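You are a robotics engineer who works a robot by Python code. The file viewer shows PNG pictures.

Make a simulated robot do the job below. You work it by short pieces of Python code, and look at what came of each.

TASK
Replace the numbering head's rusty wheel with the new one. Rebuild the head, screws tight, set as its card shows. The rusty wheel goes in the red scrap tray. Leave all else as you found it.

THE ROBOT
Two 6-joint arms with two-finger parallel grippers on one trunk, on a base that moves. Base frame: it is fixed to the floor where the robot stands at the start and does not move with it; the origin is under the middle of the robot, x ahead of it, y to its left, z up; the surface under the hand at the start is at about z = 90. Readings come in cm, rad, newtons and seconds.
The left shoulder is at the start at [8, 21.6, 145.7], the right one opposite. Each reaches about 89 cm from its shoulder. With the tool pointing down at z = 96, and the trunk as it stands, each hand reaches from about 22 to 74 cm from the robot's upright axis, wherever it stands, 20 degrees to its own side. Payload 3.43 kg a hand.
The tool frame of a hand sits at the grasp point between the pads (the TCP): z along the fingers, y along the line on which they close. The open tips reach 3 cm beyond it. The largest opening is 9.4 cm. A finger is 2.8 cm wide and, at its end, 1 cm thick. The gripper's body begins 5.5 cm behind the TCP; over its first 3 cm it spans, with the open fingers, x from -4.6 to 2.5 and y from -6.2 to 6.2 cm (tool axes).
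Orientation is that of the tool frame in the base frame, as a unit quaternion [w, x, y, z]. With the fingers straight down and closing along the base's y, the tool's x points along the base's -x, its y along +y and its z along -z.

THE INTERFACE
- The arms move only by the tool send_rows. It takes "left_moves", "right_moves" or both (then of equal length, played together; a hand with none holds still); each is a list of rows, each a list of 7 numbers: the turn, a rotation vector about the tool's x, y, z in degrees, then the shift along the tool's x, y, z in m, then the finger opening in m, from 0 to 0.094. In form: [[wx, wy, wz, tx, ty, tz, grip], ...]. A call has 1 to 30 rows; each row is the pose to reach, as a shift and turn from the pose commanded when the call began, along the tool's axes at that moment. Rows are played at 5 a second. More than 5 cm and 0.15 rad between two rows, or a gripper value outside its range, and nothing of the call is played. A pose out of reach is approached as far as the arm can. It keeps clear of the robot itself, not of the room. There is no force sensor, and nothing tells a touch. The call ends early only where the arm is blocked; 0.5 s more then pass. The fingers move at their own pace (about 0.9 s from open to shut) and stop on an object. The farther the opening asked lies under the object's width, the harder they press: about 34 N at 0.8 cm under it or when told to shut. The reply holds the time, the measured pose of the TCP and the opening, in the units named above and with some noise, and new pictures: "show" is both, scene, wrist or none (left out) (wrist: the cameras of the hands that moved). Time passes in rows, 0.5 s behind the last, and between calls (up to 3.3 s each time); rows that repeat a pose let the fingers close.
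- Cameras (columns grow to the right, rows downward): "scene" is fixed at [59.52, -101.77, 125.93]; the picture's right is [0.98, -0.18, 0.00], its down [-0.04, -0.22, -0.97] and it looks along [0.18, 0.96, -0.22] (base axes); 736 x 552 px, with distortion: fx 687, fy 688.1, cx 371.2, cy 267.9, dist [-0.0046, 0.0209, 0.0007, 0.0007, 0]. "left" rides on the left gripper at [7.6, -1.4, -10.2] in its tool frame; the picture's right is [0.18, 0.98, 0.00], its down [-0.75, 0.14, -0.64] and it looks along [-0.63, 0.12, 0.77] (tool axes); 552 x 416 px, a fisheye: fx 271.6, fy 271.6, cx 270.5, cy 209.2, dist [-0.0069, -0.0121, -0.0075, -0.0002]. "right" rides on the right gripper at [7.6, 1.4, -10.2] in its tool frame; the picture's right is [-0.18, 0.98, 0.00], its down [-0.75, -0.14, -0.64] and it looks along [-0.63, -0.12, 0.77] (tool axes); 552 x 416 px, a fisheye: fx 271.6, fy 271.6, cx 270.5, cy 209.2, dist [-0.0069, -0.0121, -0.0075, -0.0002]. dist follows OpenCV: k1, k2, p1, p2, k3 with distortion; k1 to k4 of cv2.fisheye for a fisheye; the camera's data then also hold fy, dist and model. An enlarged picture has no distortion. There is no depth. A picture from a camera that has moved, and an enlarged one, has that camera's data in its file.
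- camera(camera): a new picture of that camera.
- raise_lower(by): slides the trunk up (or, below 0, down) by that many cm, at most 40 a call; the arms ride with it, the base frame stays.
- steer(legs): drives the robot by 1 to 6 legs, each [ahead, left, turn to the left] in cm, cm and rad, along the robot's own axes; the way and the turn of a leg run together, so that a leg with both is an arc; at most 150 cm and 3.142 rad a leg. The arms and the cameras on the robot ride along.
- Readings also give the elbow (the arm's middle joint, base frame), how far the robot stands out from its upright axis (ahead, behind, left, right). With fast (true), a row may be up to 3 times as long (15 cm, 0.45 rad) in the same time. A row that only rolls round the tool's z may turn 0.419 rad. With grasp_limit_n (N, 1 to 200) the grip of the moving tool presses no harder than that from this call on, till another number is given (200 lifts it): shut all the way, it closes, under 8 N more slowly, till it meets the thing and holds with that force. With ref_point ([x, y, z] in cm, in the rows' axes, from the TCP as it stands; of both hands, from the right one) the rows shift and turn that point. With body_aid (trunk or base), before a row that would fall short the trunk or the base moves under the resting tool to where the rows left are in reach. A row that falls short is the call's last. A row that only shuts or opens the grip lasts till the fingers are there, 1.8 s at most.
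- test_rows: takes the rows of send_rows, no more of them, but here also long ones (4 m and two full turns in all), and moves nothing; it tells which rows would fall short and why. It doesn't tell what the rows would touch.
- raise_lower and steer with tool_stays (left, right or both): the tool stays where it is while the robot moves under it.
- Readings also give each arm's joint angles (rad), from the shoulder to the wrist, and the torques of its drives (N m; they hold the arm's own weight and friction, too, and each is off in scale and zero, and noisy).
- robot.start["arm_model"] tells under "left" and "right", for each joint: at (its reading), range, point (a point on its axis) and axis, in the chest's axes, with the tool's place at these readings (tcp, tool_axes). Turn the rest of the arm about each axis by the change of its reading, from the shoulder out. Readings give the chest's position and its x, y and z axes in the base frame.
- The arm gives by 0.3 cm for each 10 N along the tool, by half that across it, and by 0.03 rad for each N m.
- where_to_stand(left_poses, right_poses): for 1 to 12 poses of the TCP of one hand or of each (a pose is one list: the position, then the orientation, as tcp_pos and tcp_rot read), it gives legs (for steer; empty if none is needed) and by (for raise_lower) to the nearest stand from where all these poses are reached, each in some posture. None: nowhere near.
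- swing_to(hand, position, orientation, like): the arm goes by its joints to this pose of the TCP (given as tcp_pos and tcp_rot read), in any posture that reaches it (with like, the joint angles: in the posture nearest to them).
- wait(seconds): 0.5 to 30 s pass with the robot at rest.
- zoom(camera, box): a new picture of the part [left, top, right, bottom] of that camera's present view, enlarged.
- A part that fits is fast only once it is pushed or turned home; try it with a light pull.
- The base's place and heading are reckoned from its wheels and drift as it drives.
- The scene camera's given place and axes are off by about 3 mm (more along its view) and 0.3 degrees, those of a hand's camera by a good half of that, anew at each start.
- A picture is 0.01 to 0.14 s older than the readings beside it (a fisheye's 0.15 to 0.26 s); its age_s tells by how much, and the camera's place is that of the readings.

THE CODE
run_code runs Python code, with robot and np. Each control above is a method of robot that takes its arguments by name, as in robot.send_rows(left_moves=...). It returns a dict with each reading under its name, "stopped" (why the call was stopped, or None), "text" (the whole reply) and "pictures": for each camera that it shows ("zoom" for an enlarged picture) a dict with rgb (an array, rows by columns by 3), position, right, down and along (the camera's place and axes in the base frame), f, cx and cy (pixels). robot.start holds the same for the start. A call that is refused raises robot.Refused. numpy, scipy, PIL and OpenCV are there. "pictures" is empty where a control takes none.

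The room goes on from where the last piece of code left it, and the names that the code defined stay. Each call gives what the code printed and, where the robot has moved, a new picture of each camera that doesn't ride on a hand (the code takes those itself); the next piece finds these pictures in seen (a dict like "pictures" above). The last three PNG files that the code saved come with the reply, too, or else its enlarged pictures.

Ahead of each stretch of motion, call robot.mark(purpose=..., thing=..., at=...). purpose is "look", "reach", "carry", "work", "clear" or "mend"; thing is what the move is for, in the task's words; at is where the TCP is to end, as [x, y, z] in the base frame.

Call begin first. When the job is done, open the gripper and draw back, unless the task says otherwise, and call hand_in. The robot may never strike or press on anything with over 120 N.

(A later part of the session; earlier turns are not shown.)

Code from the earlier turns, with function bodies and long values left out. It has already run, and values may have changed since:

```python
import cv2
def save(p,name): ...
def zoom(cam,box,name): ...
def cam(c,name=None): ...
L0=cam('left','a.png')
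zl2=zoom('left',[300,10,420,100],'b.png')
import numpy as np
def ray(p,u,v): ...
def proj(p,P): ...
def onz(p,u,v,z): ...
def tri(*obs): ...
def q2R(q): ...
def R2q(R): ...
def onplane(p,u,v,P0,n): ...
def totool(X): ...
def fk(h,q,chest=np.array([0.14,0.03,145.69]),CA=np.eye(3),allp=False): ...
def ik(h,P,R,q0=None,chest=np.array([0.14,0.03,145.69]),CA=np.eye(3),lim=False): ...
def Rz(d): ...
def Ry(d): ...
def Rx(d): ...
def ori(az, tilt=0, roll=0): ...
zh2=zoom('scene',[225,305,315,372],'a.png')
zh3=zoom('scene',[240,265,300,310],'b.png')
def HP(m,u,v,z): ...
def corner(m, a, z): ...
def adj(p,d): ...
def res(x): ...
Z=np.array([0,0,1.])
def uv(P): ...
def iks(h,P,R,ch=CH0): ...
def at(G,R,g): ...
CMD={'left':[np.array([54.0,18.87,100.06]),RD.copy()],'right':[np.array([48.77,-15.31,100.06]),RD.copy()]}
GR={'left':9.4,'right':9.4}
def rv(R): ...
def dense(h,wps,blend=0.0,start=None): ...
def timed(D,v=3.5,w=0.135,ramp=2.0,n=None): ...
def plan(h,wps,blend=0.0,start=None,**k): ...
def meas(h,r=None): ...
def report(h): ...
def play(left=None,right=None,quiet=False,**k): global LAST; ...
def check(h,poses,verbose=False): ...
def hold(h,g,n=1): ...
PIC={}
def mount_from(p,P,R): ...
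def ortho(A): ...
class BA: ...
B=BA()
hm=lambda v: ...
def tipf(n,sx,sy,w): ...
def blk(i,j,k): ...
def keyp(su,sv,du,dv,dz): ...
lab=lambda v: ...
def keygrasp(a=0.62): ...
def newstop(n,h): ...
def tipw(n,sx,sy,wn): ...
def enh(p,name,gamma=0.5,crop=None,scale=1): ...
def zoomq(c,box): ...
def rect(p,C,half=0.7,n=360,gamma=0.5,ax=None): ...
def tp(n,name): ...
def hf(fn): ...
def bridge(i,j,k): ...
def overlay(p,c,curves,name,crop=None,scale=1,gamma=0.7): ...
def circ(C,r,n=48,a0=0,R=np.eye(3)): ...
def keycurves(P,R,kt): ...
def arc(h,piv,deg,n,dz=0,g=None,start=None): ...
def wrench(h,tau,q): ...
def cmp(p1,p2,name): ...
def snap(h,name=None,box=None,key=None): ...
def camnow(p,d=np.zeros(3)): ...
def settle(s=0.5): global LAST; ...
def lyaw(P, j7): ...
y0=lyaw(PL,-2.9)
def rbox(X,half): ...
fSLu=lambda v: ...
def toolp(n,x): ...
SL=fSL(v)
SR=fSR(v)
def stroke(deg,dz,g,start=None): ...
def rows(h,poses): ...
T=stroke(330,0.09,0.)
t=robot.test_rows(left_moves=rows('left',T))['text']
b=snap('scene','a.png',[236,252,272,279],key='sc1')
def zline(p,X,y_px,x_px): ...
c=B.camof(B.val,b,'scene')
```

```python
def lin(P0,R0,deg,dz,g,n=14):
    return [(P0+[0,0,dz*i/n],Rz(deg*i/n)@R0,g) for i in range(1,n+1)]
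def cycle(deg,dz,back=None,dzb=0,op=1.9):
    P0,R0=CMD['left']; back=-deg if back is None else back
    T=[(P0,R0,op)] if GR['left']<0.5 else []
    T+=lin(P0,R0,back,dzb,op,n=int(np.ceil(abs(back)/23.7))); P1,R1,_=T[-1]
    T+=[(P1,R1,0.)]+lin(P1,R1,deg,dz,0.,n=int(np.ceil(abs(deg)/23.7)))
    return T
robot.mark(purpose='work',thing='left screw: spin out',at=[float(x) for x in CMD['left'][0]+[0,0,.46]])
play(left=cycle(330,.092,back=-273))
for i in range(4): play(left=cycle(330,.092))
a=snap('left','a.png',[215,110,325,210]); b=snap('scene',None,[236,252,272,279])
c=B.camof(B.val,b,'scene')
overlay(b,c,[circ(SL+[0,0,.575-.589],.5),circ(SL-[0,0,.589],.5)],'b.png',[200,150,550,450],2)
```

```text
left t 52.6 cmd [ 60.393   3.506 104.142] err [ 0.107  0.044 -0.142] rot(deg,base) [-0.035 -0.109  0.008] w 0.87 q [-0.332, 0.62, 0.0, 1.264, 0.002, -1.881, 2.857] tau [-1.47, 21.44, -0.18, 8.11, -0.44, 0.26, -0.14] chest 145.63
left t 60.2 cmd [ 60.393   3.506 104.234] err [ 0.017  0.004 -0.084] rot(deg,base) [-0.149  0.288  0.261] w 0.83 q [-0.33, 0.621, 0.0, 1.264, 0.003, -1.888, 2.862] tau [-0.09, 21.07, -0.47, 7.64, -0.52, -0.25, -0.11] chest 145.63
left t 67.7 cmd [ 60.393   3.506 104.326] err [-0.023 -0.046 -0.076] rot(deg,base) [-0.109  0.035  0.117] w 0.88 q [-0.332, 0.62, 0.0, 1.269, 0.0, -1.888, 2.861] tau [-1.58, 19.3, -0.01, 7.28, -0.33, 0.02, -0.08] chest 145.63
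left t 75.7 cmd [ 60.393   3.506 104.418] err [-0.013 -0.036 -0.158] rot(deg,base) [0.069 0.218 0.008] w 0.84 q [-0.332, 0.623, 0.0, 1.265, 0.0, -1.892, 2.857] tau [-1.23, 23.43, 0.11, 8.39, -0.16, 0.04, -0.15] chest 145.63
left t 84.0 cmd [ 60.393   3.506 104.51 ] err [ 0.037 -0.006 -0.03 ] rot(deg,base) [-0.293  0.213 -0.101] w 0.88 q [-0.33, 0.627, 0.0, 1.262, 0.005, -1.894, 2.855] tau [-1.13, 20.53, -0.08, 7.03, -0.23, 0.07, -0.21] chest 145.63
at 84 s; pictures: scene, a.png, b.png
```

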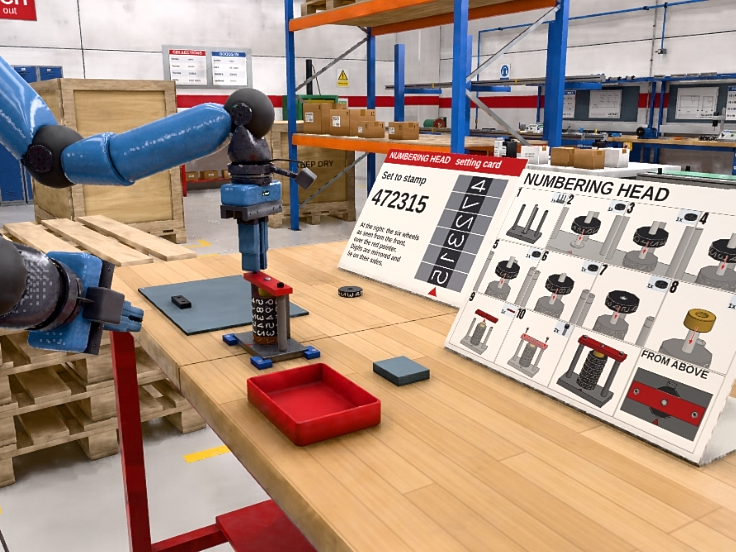

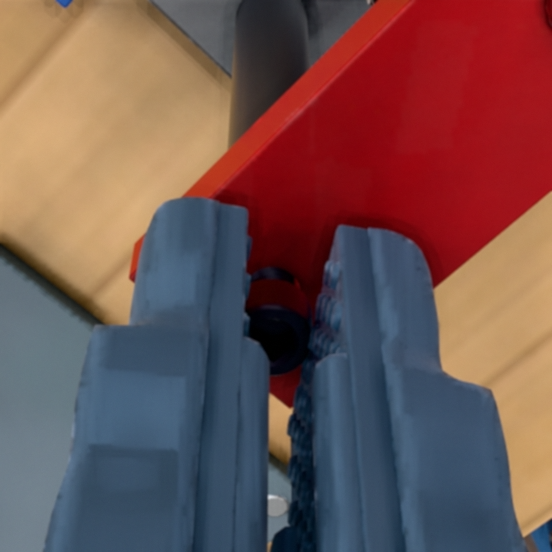

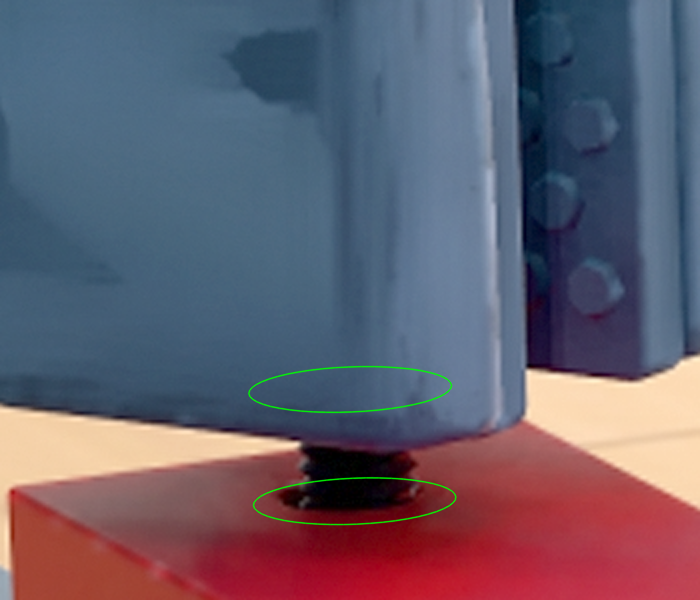

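```python
b0=snap('scene',None,[236,252,272,279]); a0=snap('left',None,[215,110,325,210])
play(left=cycle(330,.092+.15)); 
a=snap('left','a.png',[215,110,325,210]); b=snap('scene',None,[236,252,272,279])
def shift(p1,p2,box):
    g=[cv2.cvtColor(np.asarray(p['rgb']).astype(np.uint8),cv2.COLOR_RGB2GRAY).astype(np.float32) for p in(p1,p2)]
    t=g[0][box[1]:box[3],box[0]:box[2]]; r=cv2.matchTemplate(g[1],t,cv2.TM_CCOEFF_NORMED); _,mx,_,l=cv2.minMaxLoc(r)
    x,y=l; f=lambda a,b,c:0.5*(a-c)/(a-2*b+c)
    dx=f(*r[y,x-1:x+2]) if 0<x<r.shape[1]-1 else 0; dy=f(*r[y-1:y+2,x]) if 0<y<r.shape[0]-1 else 0
    return np.array([x+dx-box[0],y+dy-box[1]]),round(mx,2)
print('finger shift px (97/cm)',shift(b0,b,(440,180,540,320)))
overlay(b,c,[circ(SL-[0,0,.589],.5)],'b.png',[200,150,550,450],2)
```

```text
left t 91.5 cmd [ 60.393   3.506 104.752] err [ 0.017  0.144 -0.052] rot(deg,base) [-0.253 -0.04   0.227] w 0.85 q [-0.332, 0.623, 0.0, 1.278, 0.003, -1.901, 2.862] tau [-1.77, 20.09, -0.03, 6.85, -0.1, -0.03, -0.1] chest 145.63
finger shift px (97/cm) (array([ -5.055, -26.931], dtype=float32), 0.96)
at 92 s; pictures: scene, a.png, b.png
```

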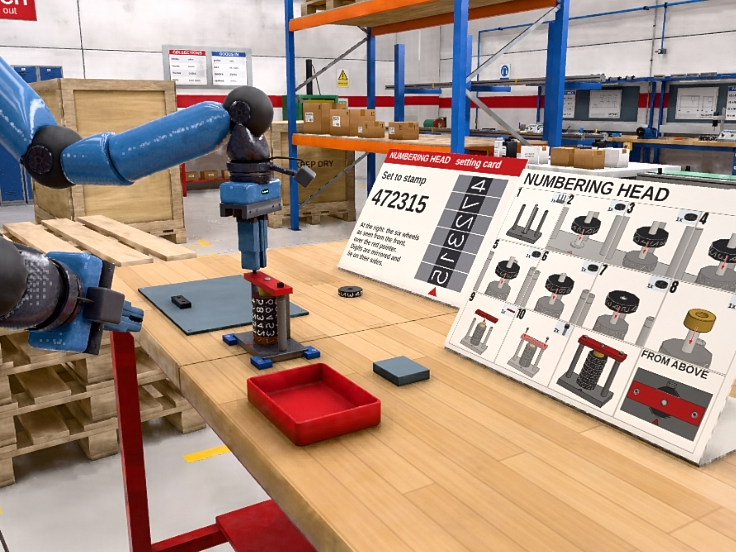

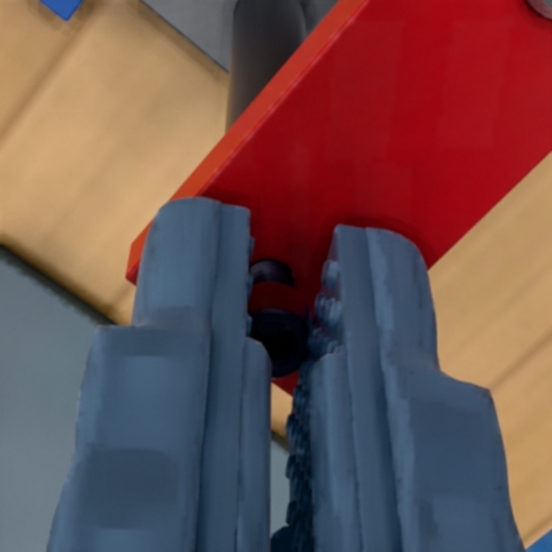

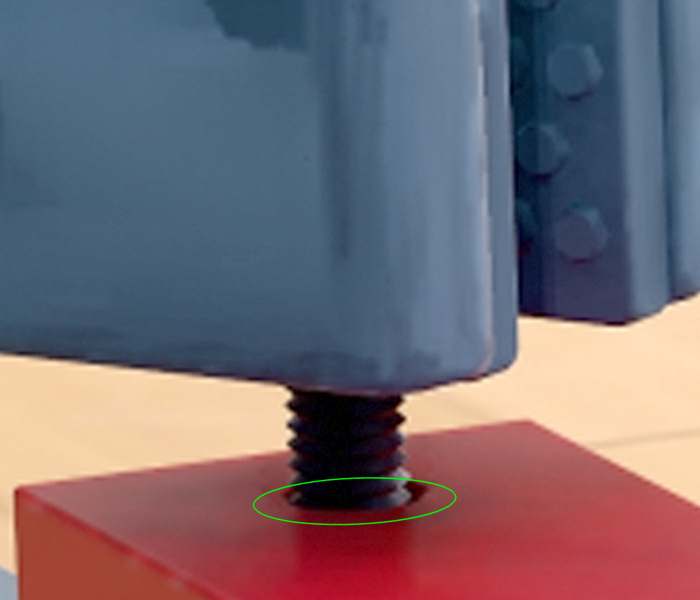

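```python
P0,R0_=CMD['left']; Z_FREE=P0[2]
robot.mark(purpose='carry',thing='left screw to the holder block',at=[47.7,22.7,94.6])
play(left=plan('left',[(P0+[0,0,.5],R0_)],v=.3))
b1=snap('scene',None,[236,252,272,279]); print(shift(b,b1,(440,160,540,290)))
overlay(b1,c,[circ(SL-[0,0,.589],.5)],'b.png',[200,100,550,450],2)
c0=B.camof(B.val,zl2,'L0')
zt=B.val['zt'][0]
print('holder corner scene'); zz=snap('scene','a.png',[160,285,205,318],key='hold_s')
```

```text
left t 92.8 cmd [ 60.393   3.506 105.252] err [ 0.067  0.054 -0.092] rot(deg,base) [-0.184  0.179  0.008] w 0.85 q [-0.332, 0.628, 0.0, 1.286, 0.003, -1.915, 2.857] tau [-1.03, 20.97, -0.42, 6.74, -0.06, 0.11, -0.1] chest 145.63
(array([ -2.682, -50.223], dtype=float32), 0.97)
holder corner scene
at 93 s; pictures: scene, b.png, a.png
```

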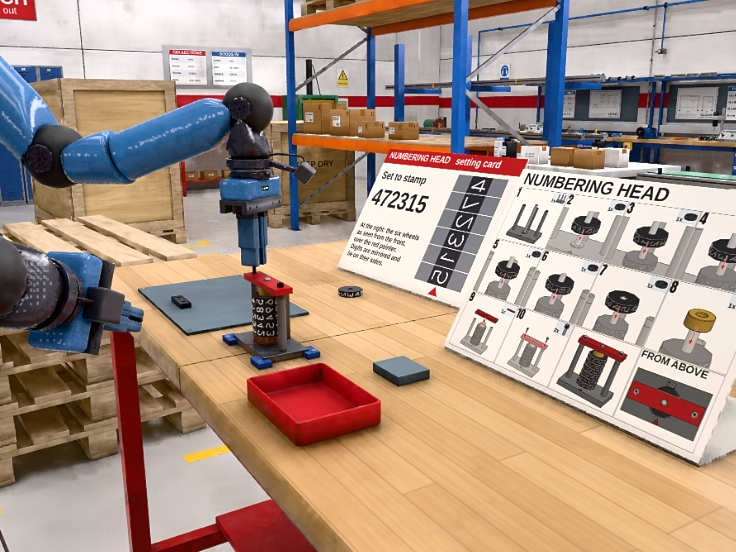

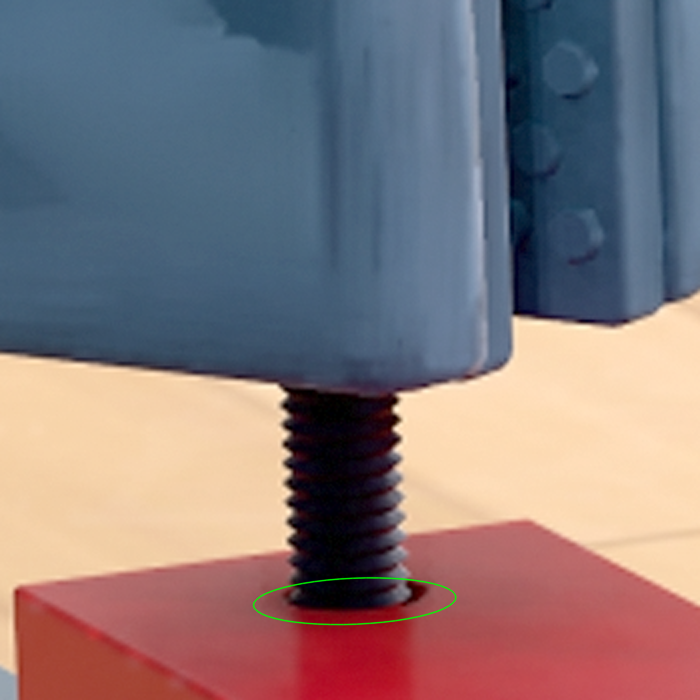

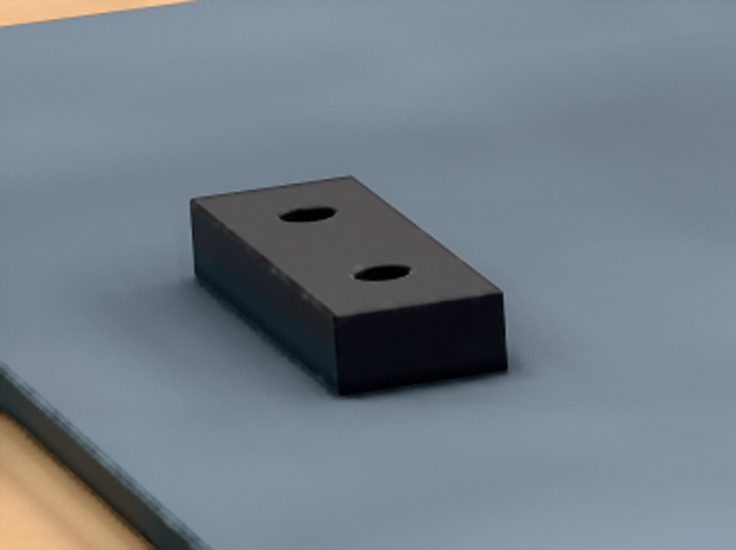

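```python
B.add('hold',[47.2,24.2,21,1.0,3.0,91.5,1.5,1.05])
def hb(i,j,k=0,hole=False):
    def f(v):
        b=v['hold']; return np.r_[b[:2],b[5]]+Rz(b[2])@np.array([i*b[3],j*(b[6] if hole else b[4]),-k*b[7]])
    return f
zz=PIC['hold_s']
for a_,px in [((-1,-1),(334,318)),((1,-1),(504,292)),((1,1),(353,176)),((-1,1),(190,200)),((-1,-1,1),(339,396)),((1,-1,1),(509,371)),((0,-1,0,True),(382,272.5)),((0,1,0,True),(307.5,214.5))]: B.see(zz,'scene',hb(*a_),px,1.5,'hold')
for a_,px in [((-1,-1),(78,320)),((-1,1),(403,250)),((1,1),(383,373)),((1,-1),(83,431)),((0,-1,0,True),(156,363)),((0,1,0,True),(313,331))]: B.see(zl2,'L0',hb(*a_),px,1.5,'hold')
B.solve(show=['hold','m_left','st_L0','scene','zt'])
H1=hb(0,1,0,True)(B.val);H2=hb(0,-1,0,True)(B.val); print(H1,H2)
P0,R0_=CMD['left']
ST=2.92+1.5  # screw tip along tool z (estimate)
Ph=H1+[0,0,ST+.5]; yH=21
T=plan('left',[(P0+[0,0,1.3],R0_),([59.5,9,106],ori(0,4)@Rz(-100)),([53,19,101.5],ori(0,4)@Rz(-50)),(Ph+[0,0,1.5],ori(yH)),(Ph,ori(yH))],blend=.5,w=.145)
check('left',T)
```

```text
big 47 scene key [570. 250.] [ 4.138 -0.537]
scene [-0.094 -0.132 -0.038 -0.002  0.001  0.001] +- [0.18  0.194 0.136 0.001 0.001 0.002]
m_left [ 0.152  0.024 -0.06   0.001  0.002 -0.002] +- [0.049 0.039 0.073 0.002 0.003 0.002]
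st_L0 [ 0.001  0.    -0.069 -0.     0.001  0.001] +- [0.042 0.045 0.051 0.002 0.002 0.002]
zt [90.113] +- [0.064]
hold [47.009 24.148 21.067  0.992  2.984 91.661  1.501  0.962] +- [0.052 0.072 0.164 0.007 0.018 0.061 0.019 0.016]
[46.469 25.549 91.661] [47.548 22.747 91.661]
check left 18 rows; margin 0.051 err 0.0 max dq 0.19 end q [ 0.103  0.106  0.     1.803 -0.    -1.91   0.263]
at 93 s; pictures: none, as the robot has not moved
```

```python
T=plan('left',[(P0+[0,0,1.3],R0_),([59.5,9,106],ori(0,4)@Rz(-100)),([53,19,101.5],ori(0,4)@Rz(-50)),(Ph+[0,0,1.5],ori(yH)),(Ph,ori(yH))],blend=.5,w=.145)
robot.mark(purpose='carry',thing='left screw to the holder block',at=[float(x) for x in Ph-[0,0,1.4]])
play(left=T,quiet=True); settle(); report('left'); newstop('h1','left')
a=snap('left',None,[240,130,300,190],key='h1l'); b=snap('scene',None,[160,280,196,307],key='h1s')
v=B.val;P,R=B.pose(v,'h1'); tip=P+R[:,2]*ST
cv=[circ(H1,.35),circ(H2,.35),circ(tip,.3),circ(tip+[0,0,1.6+.589],.46)]
overlay(a,B.camof(v,a,'h1'),cv,'a.png',[130,80,430,430],2,gamma=.5)
overlay(b,B.camof(v,b,'scene'),cv,'b.png',[200,150,550,500],2)
```

```text
left t 97.3 cmd [46.469 25.549 96.581] err [-0.029 -0.079 -0.131] rot(deg,base) [ 0.134 -0.092  0.204] w 0.85 q [0.101, 0.103, 0.0, 1.803, -0.002, -1.906, 0.271] tau [-1.87, 11.97, 0.11, 7.46, -0.14, -0.12, -0.11] chest 145.63
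at 97 s; pictures: scene, a.png, b.png
```

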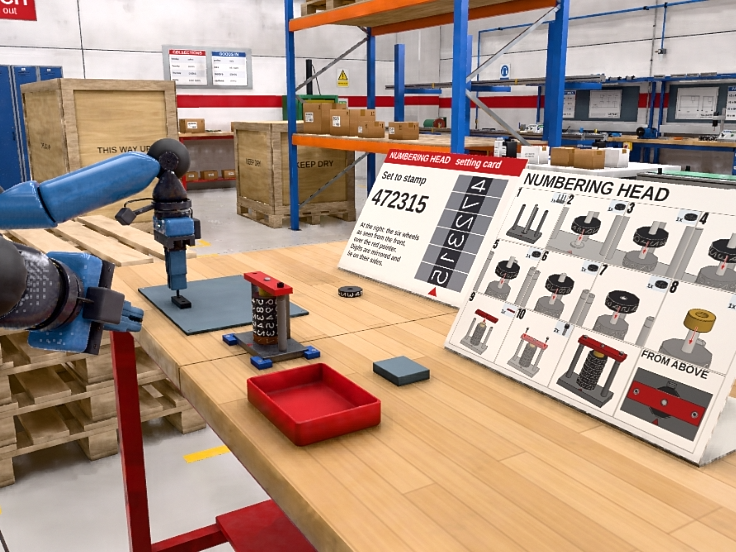

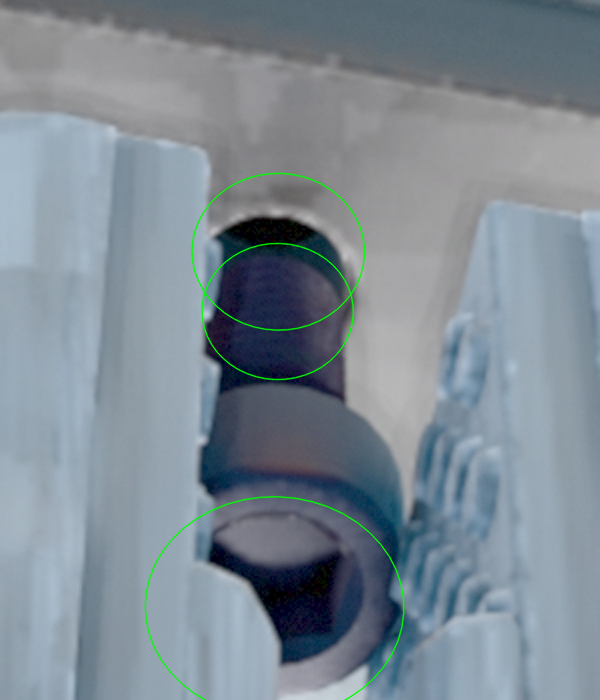

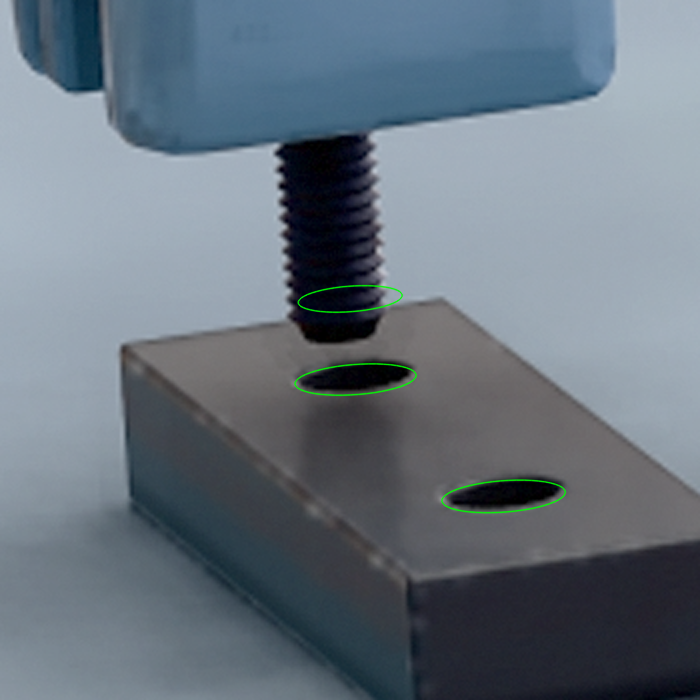

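```python
def relpos(obs_):
    # obs_: (camera, pixel of A, pixel of B, guess of B in space) -> A-B in base frame
    A=[];b_=[]
    for c_,pa,pb,X in obs_:
        J=np.array([(proj(c_,X+e*.01)-proj(c_,X))/.01 for e in np.eye(3)]).T
        A.append(J); b_.append(np.array(pa,float)-pb)
    A=np.vstack(A);b_=np.concatenate(b_); d=np.linalg.lstsq(A,b_,rcond=None)[0]
    return d,A@d-b_
cl=B.camof(v,a,'h1');cs=B.camof(v,b,'scene')
d,e=relpos([(cl,(268.5,237.5),(270,226.5),H1),(cs,(200+337.5/2,150+321/2),(200+356/2,150+377/2),H1)]); print(d,e)
```

```text
[-0.076 -0.058  0.37 ] [ 0.06  -0.2    0.258 -0.162]
at 97 s; pictures: none, as the robot has not moved
```

```python
P0,R0_=CMD['left']; P1=P0+[.076,.058,-.15]; P2=P0+[.076,.058,-1.2]
play(left=plan('left',[(P1,R0_),(P2,R0_)],v=.35))
b=snap('scene',None,[160,280,196,307])
overlay(b,B.camof(v,b,'scene'),[circ(H1,.35)],'b.png',[200,150,550,500],2)
HOLD1=(P2.copy(),R0_.copy())
```

```text
left t 99.0 cmd [46.545 25.607 95.381] err [ 0.105  0.023 -0.071] rot(deg,base) [0.113 0.021 0.204] w 0.85 q [0.105, 0.103, 0.0, 1.766, 0.0, -1.871, 0.267] tau [-1.32, 12.58, -0.11, 7.27, -0.29, 0.2, -0.09] chest 145.63
at 99 s; pictures: scene, b.png
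```

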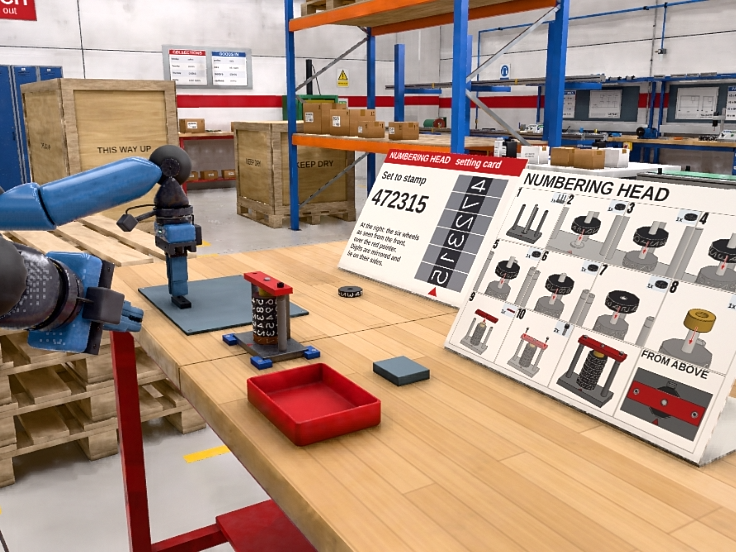

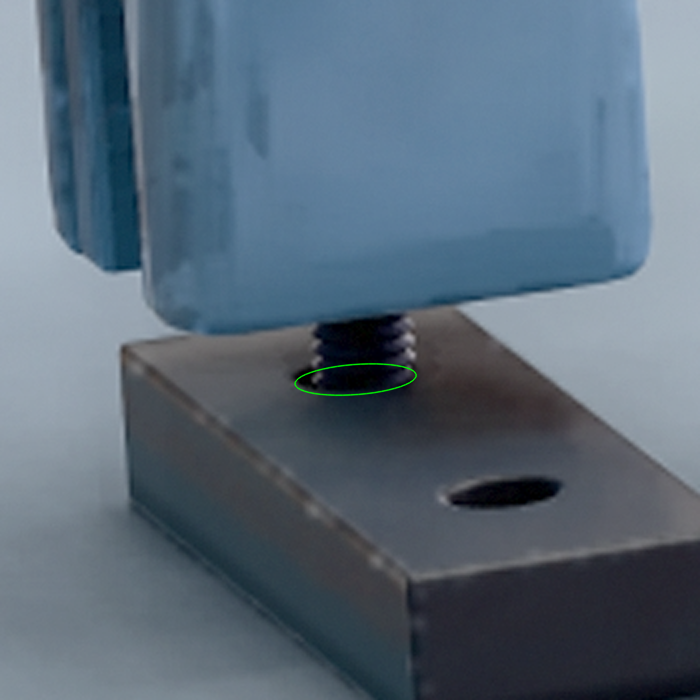

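```python
P0,R0_=CMD['left']
robot.mark(purpose='clear',thing='left screw (left in the holder)',at=[float(x) for x in P0+[0,0,2]])
play(left=hold('left',2.0),quiet=True)
PR_=np.r_[SR[:2]+[0.01,0.07],103.96]; y1=lyaw(PR_,-2.9); print(y1)
Phov=PR_+[0,0,1.0]
T=plan('left',[(P0+[0,0,2.0],R0_),([53,18,102],ori(0,5)@Rz(35)),([60,5,106.5],ori(0,3)@Rz(120)),(Phov+[0,0,1.2],ori(y1+20)),(Phov,ori(y1))],blend=.8,w=.145)
check('left',T)
robot.mark(purpose='reach',thing='right screw',at=[float(x) for x in PR_])
play(left=T,quiet=True); settle(); report('left'); newstop('s2','left')
a=snap('left',None,[215,110,325,210],key='s2f'); b=snap('scene',None,[250,250,314,298],key='s2s')
v=B.val;P,R=B.pose(v,'s2'); S=SR+[0,0,.025]
print(proj(B.camof(v,a,'s2'),S),proj(B.camof(v,b,'scene'),S),proj(B.camof(v,b,'scene'),toolp('s2',[0,1.6,0])(v)))
ft=[[P+R@np.array([x,y,2.92]) for x,y in [(1.36,s*1.1),(-1.36,s*1.1),(-1.36,s*1.9),(1.36,s*1.9),(1.36,s*1.1)]] for s in(1,-1)]
overlay(a,B.camof(v,a,'s2'),[circ(S,.46)]+ft,'a.png',[130,150,430,450],2)
overlay(b,B.camof(v,b,'scene'),[circ(S,.46)]+ft,'b.png',[150,200,600,520],2)
snap('scene','c.png',[160,280,196,307]);
```

```text
-192.09922428897525
check left 29 rows; margin 0.048 err 0.0 max dq 0.14 end q [-0.452  0.877  0.     0.813  0.    -1.691 -2.9  ]
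left t 106.4 cmd [ 63.92   -5.649 104.96 ] err [ 0.04   0.099 -0.13 ] rot(deg,base) [0.126 0.102 0.279] w 2.03 q [-0.452, 0.878, 0.0, 0.808, 0.0, -1.688, -2.897] tau [-1.44, 23.1, 0.05, 6.85, -0.11, -0.14, 0.0] chest 145.63
[276.59  297.554] [352.027 378.651] [330.646 366.242]
at 106 s; pictures: scene, a.png, b.png, c.png
```

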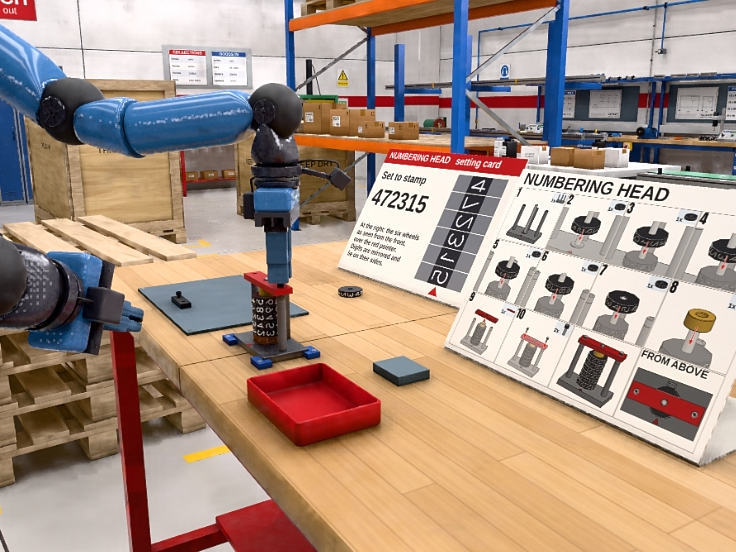

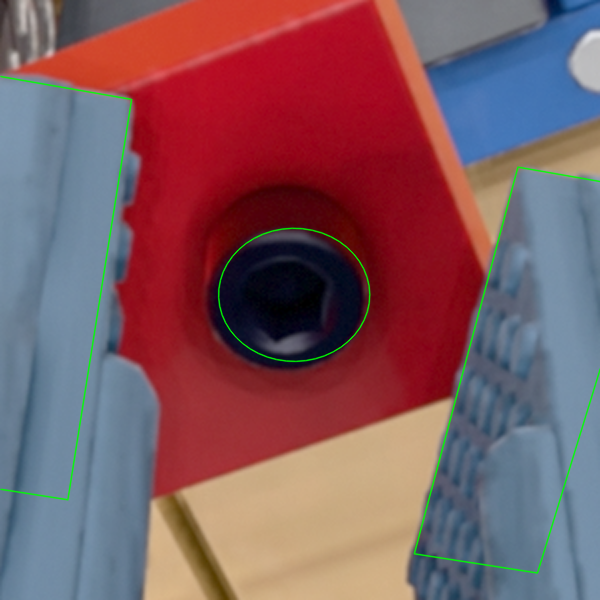

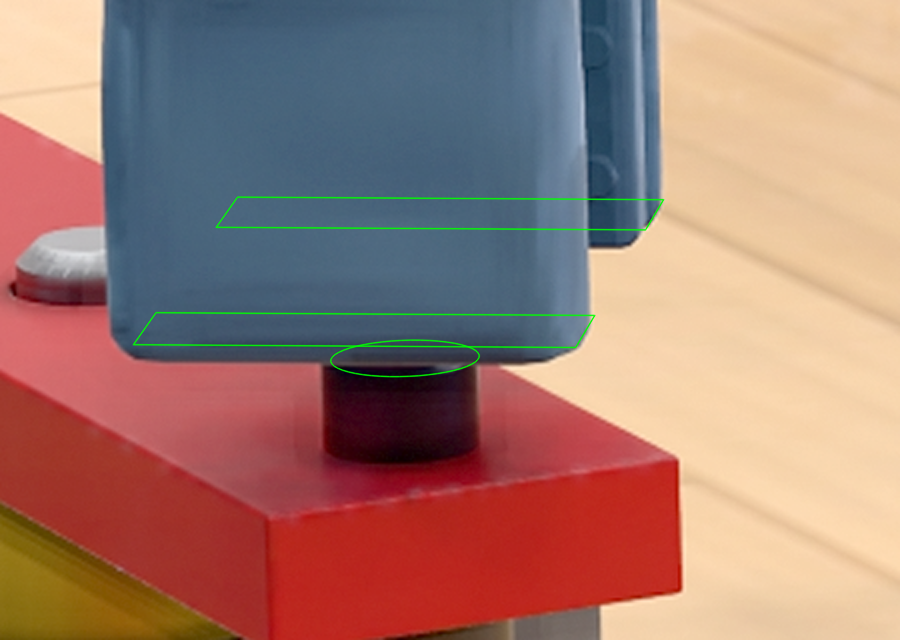

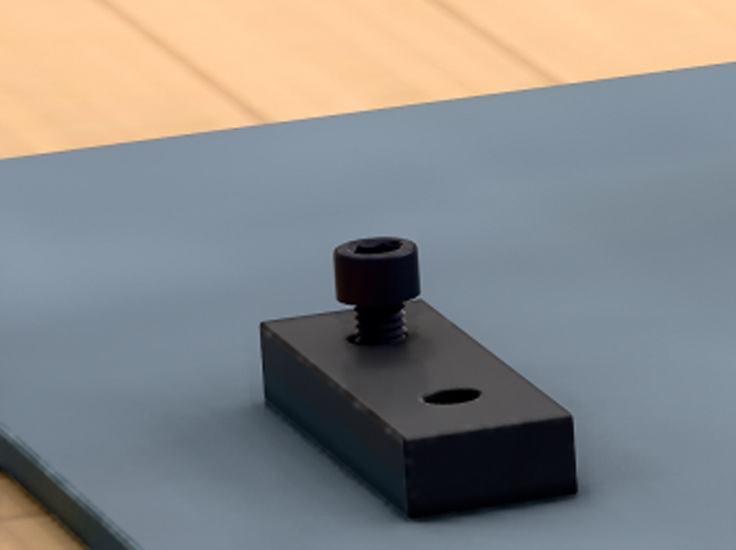

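```python
P0,R0_=CMD['left']; Pg=P0+[.02,-.03,-.93]; PGR=Pg.copy(); PGL=np.array([60.393,3.506,103.96])
play(left=plan('left',[(Pg,R0_,2.0)],v=0.6)+[(Pg,R0_,0.)],quiet=True)
robot.mark(purpose='work',thing='right screw: spin out',at=[float(x) for x in Pg+[0,0,.8]])
play(left=lin(Pg,R0_,330,.092,0.))
for i in range(5): play(left=cycle(330,.092))
a=snap('left','a.png',[215,110,325,210]); b0=snap('scene','b.png',[262,262,298,289])
```

```text
left t 111.3 cmd [ 63.94   -5.679 104.122] err [ 0.04  -0.021 -0.132] rot(deg,base) [0.189 0.173 0.263] w 0.8 q [-0.456, 0.887, 0.0, 0.768, -0.005, -1.658, 2.868] tau [-3.46, 24.49, 0.13, 7.24, 0.21, 0.85, -0.03] chest 145.64
left t 118.8 cmd [ 63.94   -5.679 104.214] err [ 0.07  -0.041 -0.174] rot(deg,base) [-0.173  0.189 -0.099] w 0.85 q [-0.452, 0.881, 0.0, 0.778, 0.003, -1.66, 2.857] tau [-1.93, 24.59, 0.06, 6.55, -0.21, 0.15, -0.22] chest 145.6
left t 126.3 cmd [ 63.94   -5.679 104.306] err [ 0.06   0.029 -0.086] rot(deg,base) [ 0.     0.    -0.099] w 0.83 q [-0.454, 0.88, 0.0, 0.785, -0.002, -1.665, 2.859] tau [-1.69, 23.51, 0.13, 6.19, -0.1, -0.04, -0.24] chest 145.59
left t 134.1 cmd [ 63.94   -5.679 104.398] err [ 0.2   -0.081 -0.038] rot(deg,base) [-0.107  0.041  0.263] w 0.88 q [-0.452, 0.883, 0.0, 0.785, 0.002, -1.669, 2.862] tau [-1.71, 22.21, -0.41, 5.75, 0.11, -0.45, -0.08] chest 145.63
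left t 141.8 cmd [ 63.94   -5.679 104.49 ] err [-0.03  -0.011 -0.03 ] rot(deg,base) [0.296 0.132 0.37 ] w 0.85 q [-0.454, 0.885, 0.0, 0.782, -0.003, -1.67, 2.868] tau [-3.16, 23.53, -0.17, 6.72, 0.48, 0.29, -0.09] chest 145.67
left t 149.2 cmd [ 63.94   -5.679 104.582] err [ 0.1    0.049 -0.142] rot(deg,base) [-0.321  0.123 -0.099] w 0.9 q [-0.45, 0.88, 0.0, 0.796, 0.005, -1.674, 2.855] tau [-0.61, 24.32, -0.71, 6.48, -0.18, -0.2, -0.17] chest 145.59
at 149 s; pictures: scene, a.png, b.png
```

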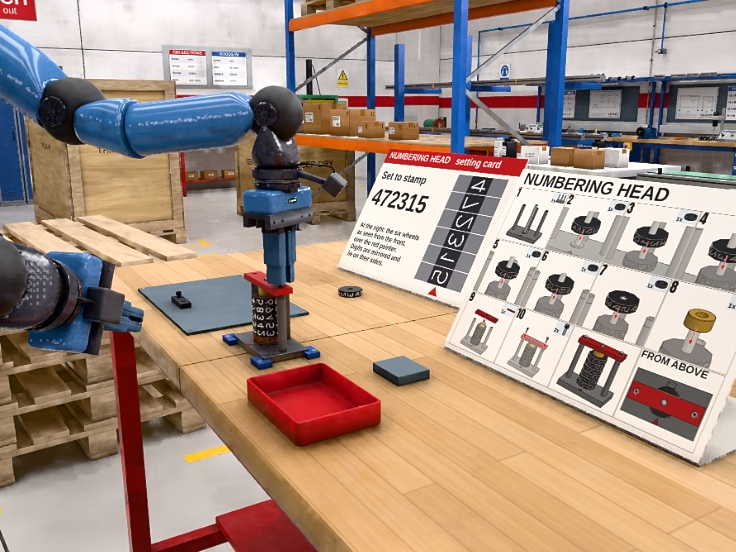

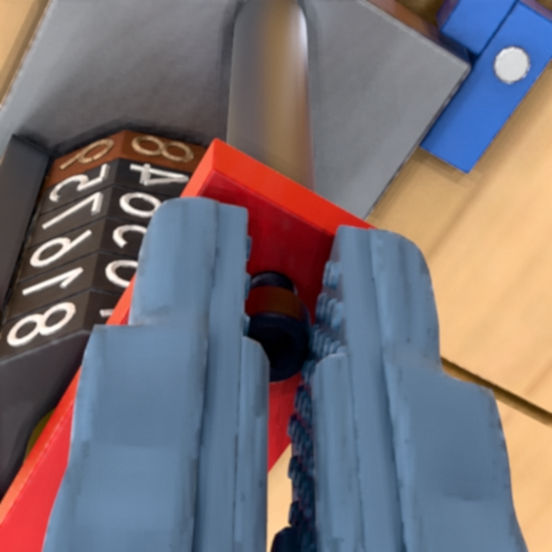

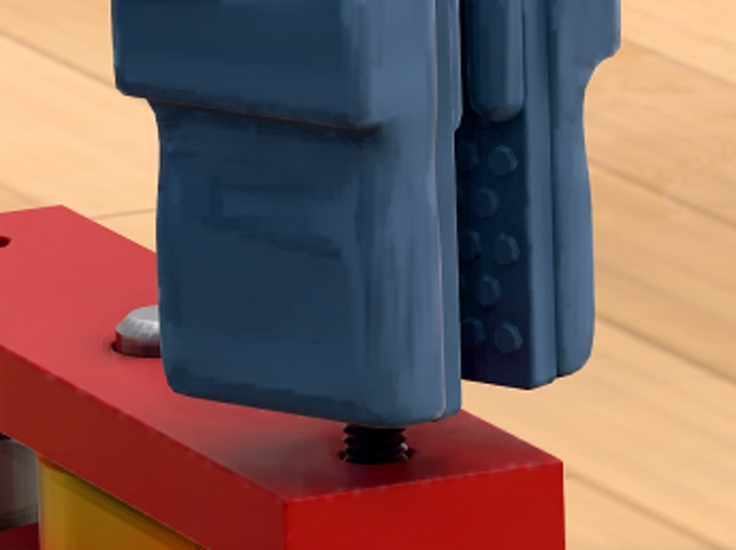

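```python
T=cycle(330,.092+.15); play(left=T)
b=snap('scene',None,[262,262,298,289]); print(shift(b0,b,(440,140,600,370)))
robot.mark(purpose='carry',thing='right screw to the holder block',at=[47.6,22.8,95.4])
P0,R0_=CMD['left']; play(left=plan('left',[(P0+[0,0,.4],R0_)],v=.3))
b1=snap('scene','a.png',[262,262,298,289]); print(shift(b,b1,(440,120,600,350)))
```

```text
left t 157.3 cmd [ 63.94   -5.679 104.824] err [ 0.09  -0.121 -0.034] rot(deg,base) [ 0.148  0.066 -0.099] w 0.72 q [-0.454, 0.88, 0.0, 0.805, 0.0, -1.684, 2.861] tau [-1.22, 23.54, -0.38, 6.68, -0.06, -0.14, -0.16] chest 145.59
(array([ -8.561, -30.667], dtype=float32), 0.92)
left t 158.2 cmd [ 63.94   -5.679 105.224] err [-0.    -0.021 -0.114] rot(deg,base) [ 0.148  0.066 -0.206] w 0.72 q [-0.454, 0.88, 0.0, 0.813, 0.0, -1.693, 2.859] tau [-1.48, 24.14, -0.29, 7.28, -0.12, -0.1, -0.13] chest 145.59
(array([ -1.414, -31.337], dtype=float32), 0.99)
at 158 s; pictures: scene, a.png
```

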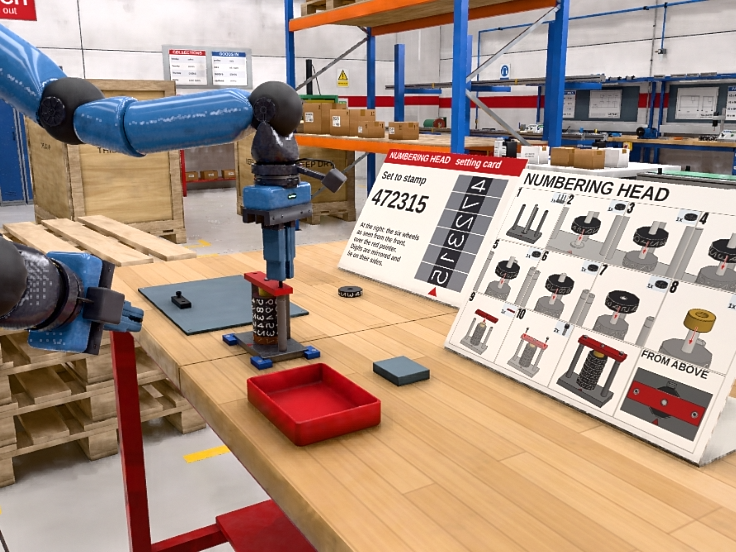

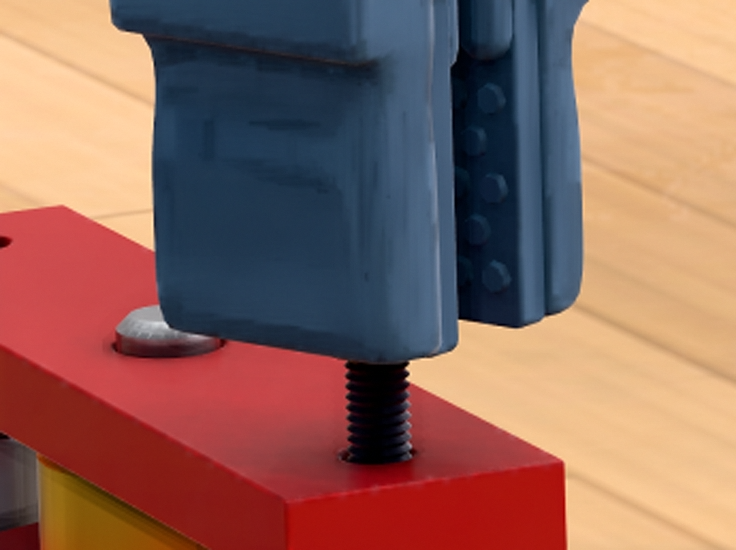

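```python
P0,R0_=CMD['left']
Ph=H2+[0.04,0.06,ST+.55]; yH=111
T=plan('left',[(P0+[0,0,1.4],R0_),([59,5,106.2],ori(0,4)@Rz(-128)),([53,17,101.5],ori(0,4)@Rz(-117)),(Ph+[0,0,1.7],ori(yH)),(Ph,ori(yH))],blend=.5,v=3)
check('left',T)
play(left=T,quiet=True); settle(); report('left'); newstop('h2','left')
a=snap('left',None,[240,130,300,190],key='h2l'); b=snap('scene',None,[163,282,199,309],key='h2s')
v=B.val;P,R=B.pose(v,'h2'); tip=P+R[:,2]*ST
cv=[circ(H1,.35),circ(H2,.35),circ(tip,.3),circ(tip+[0,0,1.6+.589],.46)]
cl=B.camof(v,a,'h2');cs=B.camof(v,b,'scene'); print(proj(cl,H2),proj(cs,H2))
overlay(a,cl,cv,'a.png',[130,80,430,430],2,gamma=.5)
overlay(b,cs,cv,'b.png',[200,150,550,500],2)
```

```text
check left 15 rows; margin 0.05 err 0.0 max dq 0.17 end q [ 0.032  0.132  0.     1.774 -0.    -1.906  1.906]
left t 162.4 cmd [47.588 22.807 96.631] err [ 0.122 -0.077 -0.091] rot(deg,base) [ 0.065  0.094 -0.224] w 0.72 q [0.028, 0.134, 0.0, 1.77, -0.002, -1.906, 1.906] tau [-1.56, 12.21, -0.74, 7.49, -0.11, -0.05, -0.08] chest 145.59
[276.754 199.655] [403.94  366.982]
at 162 s; pictures: scene, a.png, b.png
```

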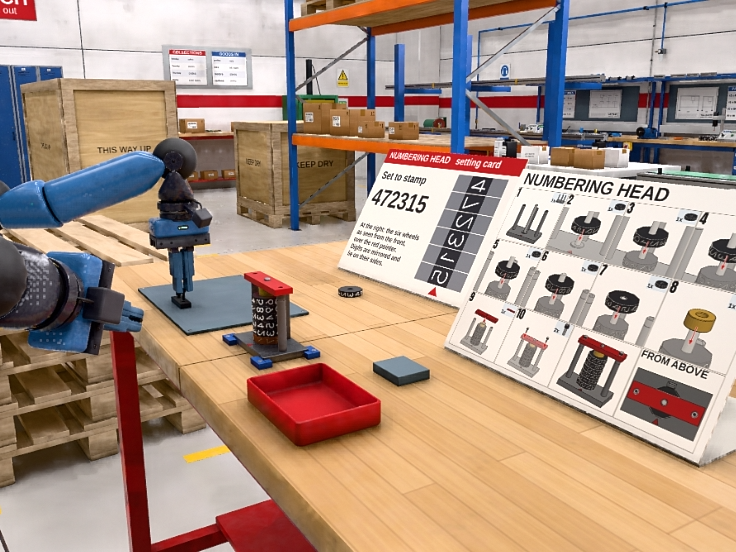

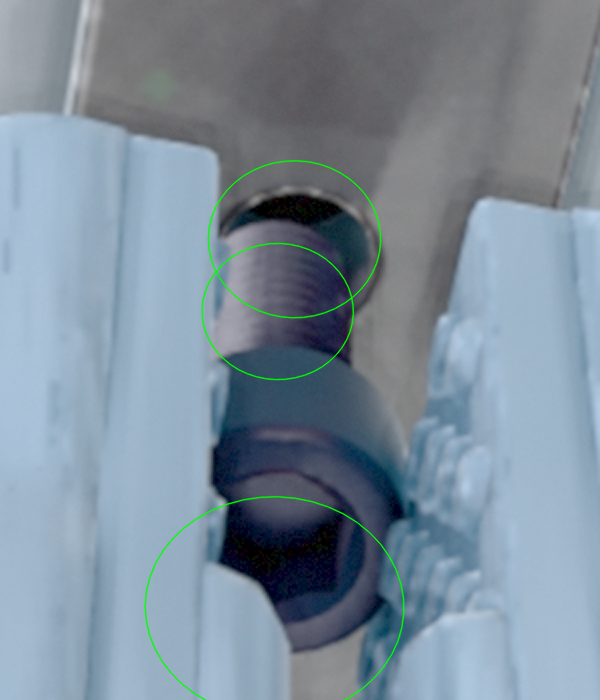

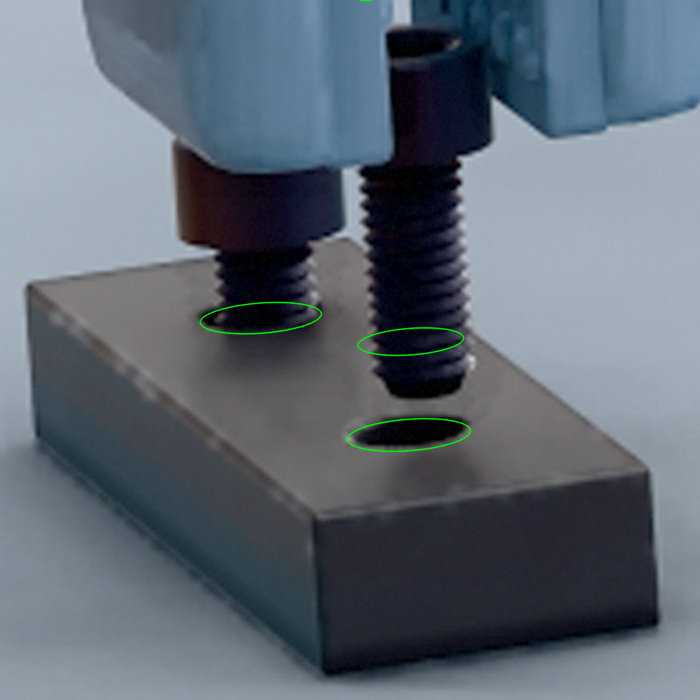

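```python
d,e=relpos([(cl,(130+280/2,80+289/2),(130+296/2,80+268/2),H2),(cs,(200+423/2,150+376/2),(200+409/2,150+433/2),H2)]); print(d,e)
P0,R0_=CMD['left']; cx_=np.r_[-d[:2],0]; P1=P0+cx_+[0,0,-.15]; P2=P0+cx_+[0,0,-(d[2]-.07)-.9]
play(left=plan('left',[(P1,R0_),(P2,R0_)],v=.35))
b=snap('scene',None,[163,282,199,309])
overlay(b,cs,[circ(H2,.35)],'b.png',[200,150,550,500],2)
HOLD2=(P2.copy(),R0_.copy())
```

```text
[ 0.102 -0.042  0.354] [-0.112 -0.072 -0.184 -0.038]
left t 163.8 cmd [47.486 22.849 95.446] err [ 0.034 -0.229 -0.146] rot(deg,base) [ 0.065  0.094 -0.224] w 0.72 q [0.031, 0.122, 0.0, 1.745, -0.002, -1.869, 1.902] tau [-1.47, 12.36, 0.05, 6.96, -0.22, -0.14, 0.03] chest 145.59
at 164 s; pictures: scene, b.png
```

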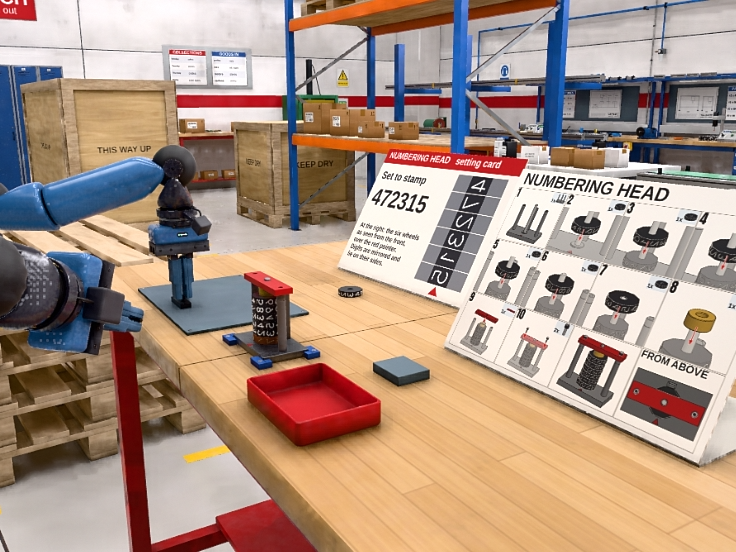

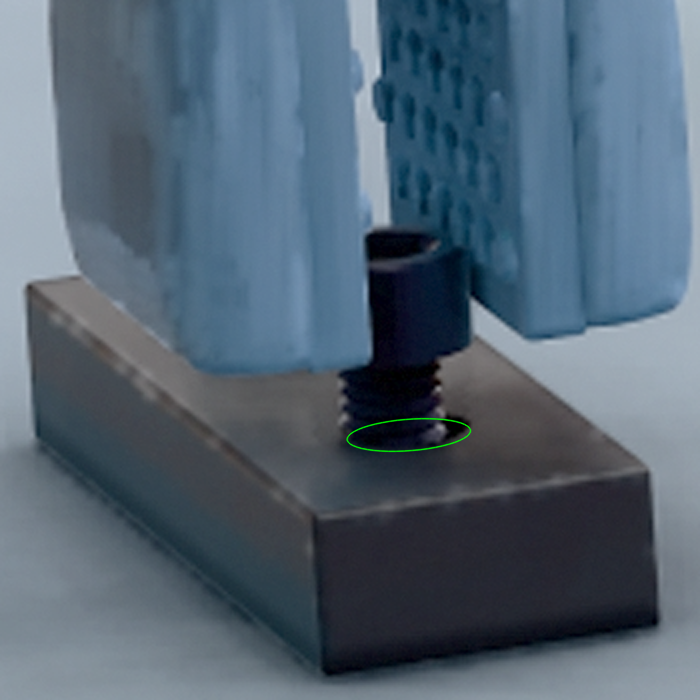

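```python
v=B.val; m=hm(v); C=np.array([m['hx'],m['hy'],0]); PSI=m['psi']; U=Rz(PSI)[:,0];V=Rz(PSI)[:,1]
def huv(X): return np.array([(X-C)@U,(X-C)@V,X[2]])
cs2=B.camof(v,zh2,'scene')
pb=onz(cs2,535,277,m['zp']); print('post corner',huv(pb))
ct=camnow(PIC['t4z'],np.array([0.08,0,-.1]))
for px in [(428,287),(424,303),(436,208)]: print(px,huv(onplane(ct,*px,pb,U)))
print('pillar dia',np.linalg.norm(onz(cs2,436,372,m['zp'])-onz(cs2,508,368,m['zp'])))
cs3=B.camof(v,zh3,'scene')
print('spacer',huv(onplane(cs3,231,345,C,np.array([0.03,1,0]))),np.linalg.norm((onplane(cs3,231,345,C,np.array([0.03,1,0]))-C)[:2]))
mt=v['hold'][5]-v['hold'][7]; print('mat top',mt)
def TP(u,vv,z): return U*u+V*vv+Z*z
print([ (TP(*x,0)[:2]) for x in [(57,-6.5),(67.3,-2),(61,0),(61,12)]])
cL=B.camof(v,L0,'L0'); print([ (onz(cL,*px,mt)@U,onz(cL,*px,mt)@V) for px in [(132,50),(214,247),(484,212),(508,33)]])
```

```text
post corner [ 3.241 -0.613 91.264]
(428, 287) [ 3.241 -0.449 98.644]
(424, 303) [ 3.241 -0.816 98.755]
(436, 208) [ 3.241  1.536 97.735]
pillar dia 1.286073892698389
spacer [-1.2    0.506 98.904] 1.3022470539775322
mat top 90.69818895068941
[array([55.51 , 14.487]), array([63.495, 22.398]), array([56.898, 21.992]), array([52.571, 33.185])]
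[(np.float64(48.5329071803502), np.float64(-10.639432096395257)), (np.float64(69.64748547553447), np.float64(-10.303947203426024)), (np.float64(70.61678300448767), np.float64(22.42197409163975)), (np.float64(48.95374593837805), np.float64(21.51598570386433))]
at 164 s; pictures: none, as the robot has not moved
```

```python
P0,R0_=CMD['left']
robot.mark(purpose='clear',thing='right screw (left in the holder)',at=[float(x) for x in P0+[0,0,2]])
play(left=hold('left',2.0),quiet=True)
RB=ori(PSI+90); PB=np.r_[C[:2]+[-.02,.04],103.15]
T=plan('left',[(P0+[0,0,2.0],R0_,2.0),([53,15,102],ori(0,5)@Rz(-111),2.0),([59.5,3,106.2],ori(0,3)@Rz(-111)),(PB+[0,0,2.6],RB),(PB+[0,0,1.3],RB)],blend=.8,v=3)
T=[(P,R,2.0 if i<3 else 4.0) for i,(P,R,g) in enumerate(T)]
check('left',T)
robot.mark(purpose='reach',thing='bridge',at=[float(x) for x in PB])
play(left=T); 
a=snap('left','a.png',[170,60,380,270]); b=snap('scene','b.png',[230,245,310,305]); snap('scene','c.png',[160,280,196,307]);
```

```text
check left 13 rows; margin 0.055 err 0.0 max dq 0.15 end q [-0.396  0.731  0.     1.076  0.    -1.807  2.336]
left t 168.0 cmd [ 62.116  -1.102 104.45 ] err [ 0.034  0.082 -0.1  ] rot(deg,base) [ 0.     0.    -0.197] w 3.96 q [-0.398, 0.733, 0.0, 1.07, -0.002, -1.805, 2.335] tau [-1.43, 22.7, -0.2, 6.77, -0.03, -0.02, -0.15] chest 145.69
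at 168 s; pictures: scene, a.png, b.png, c.png
```

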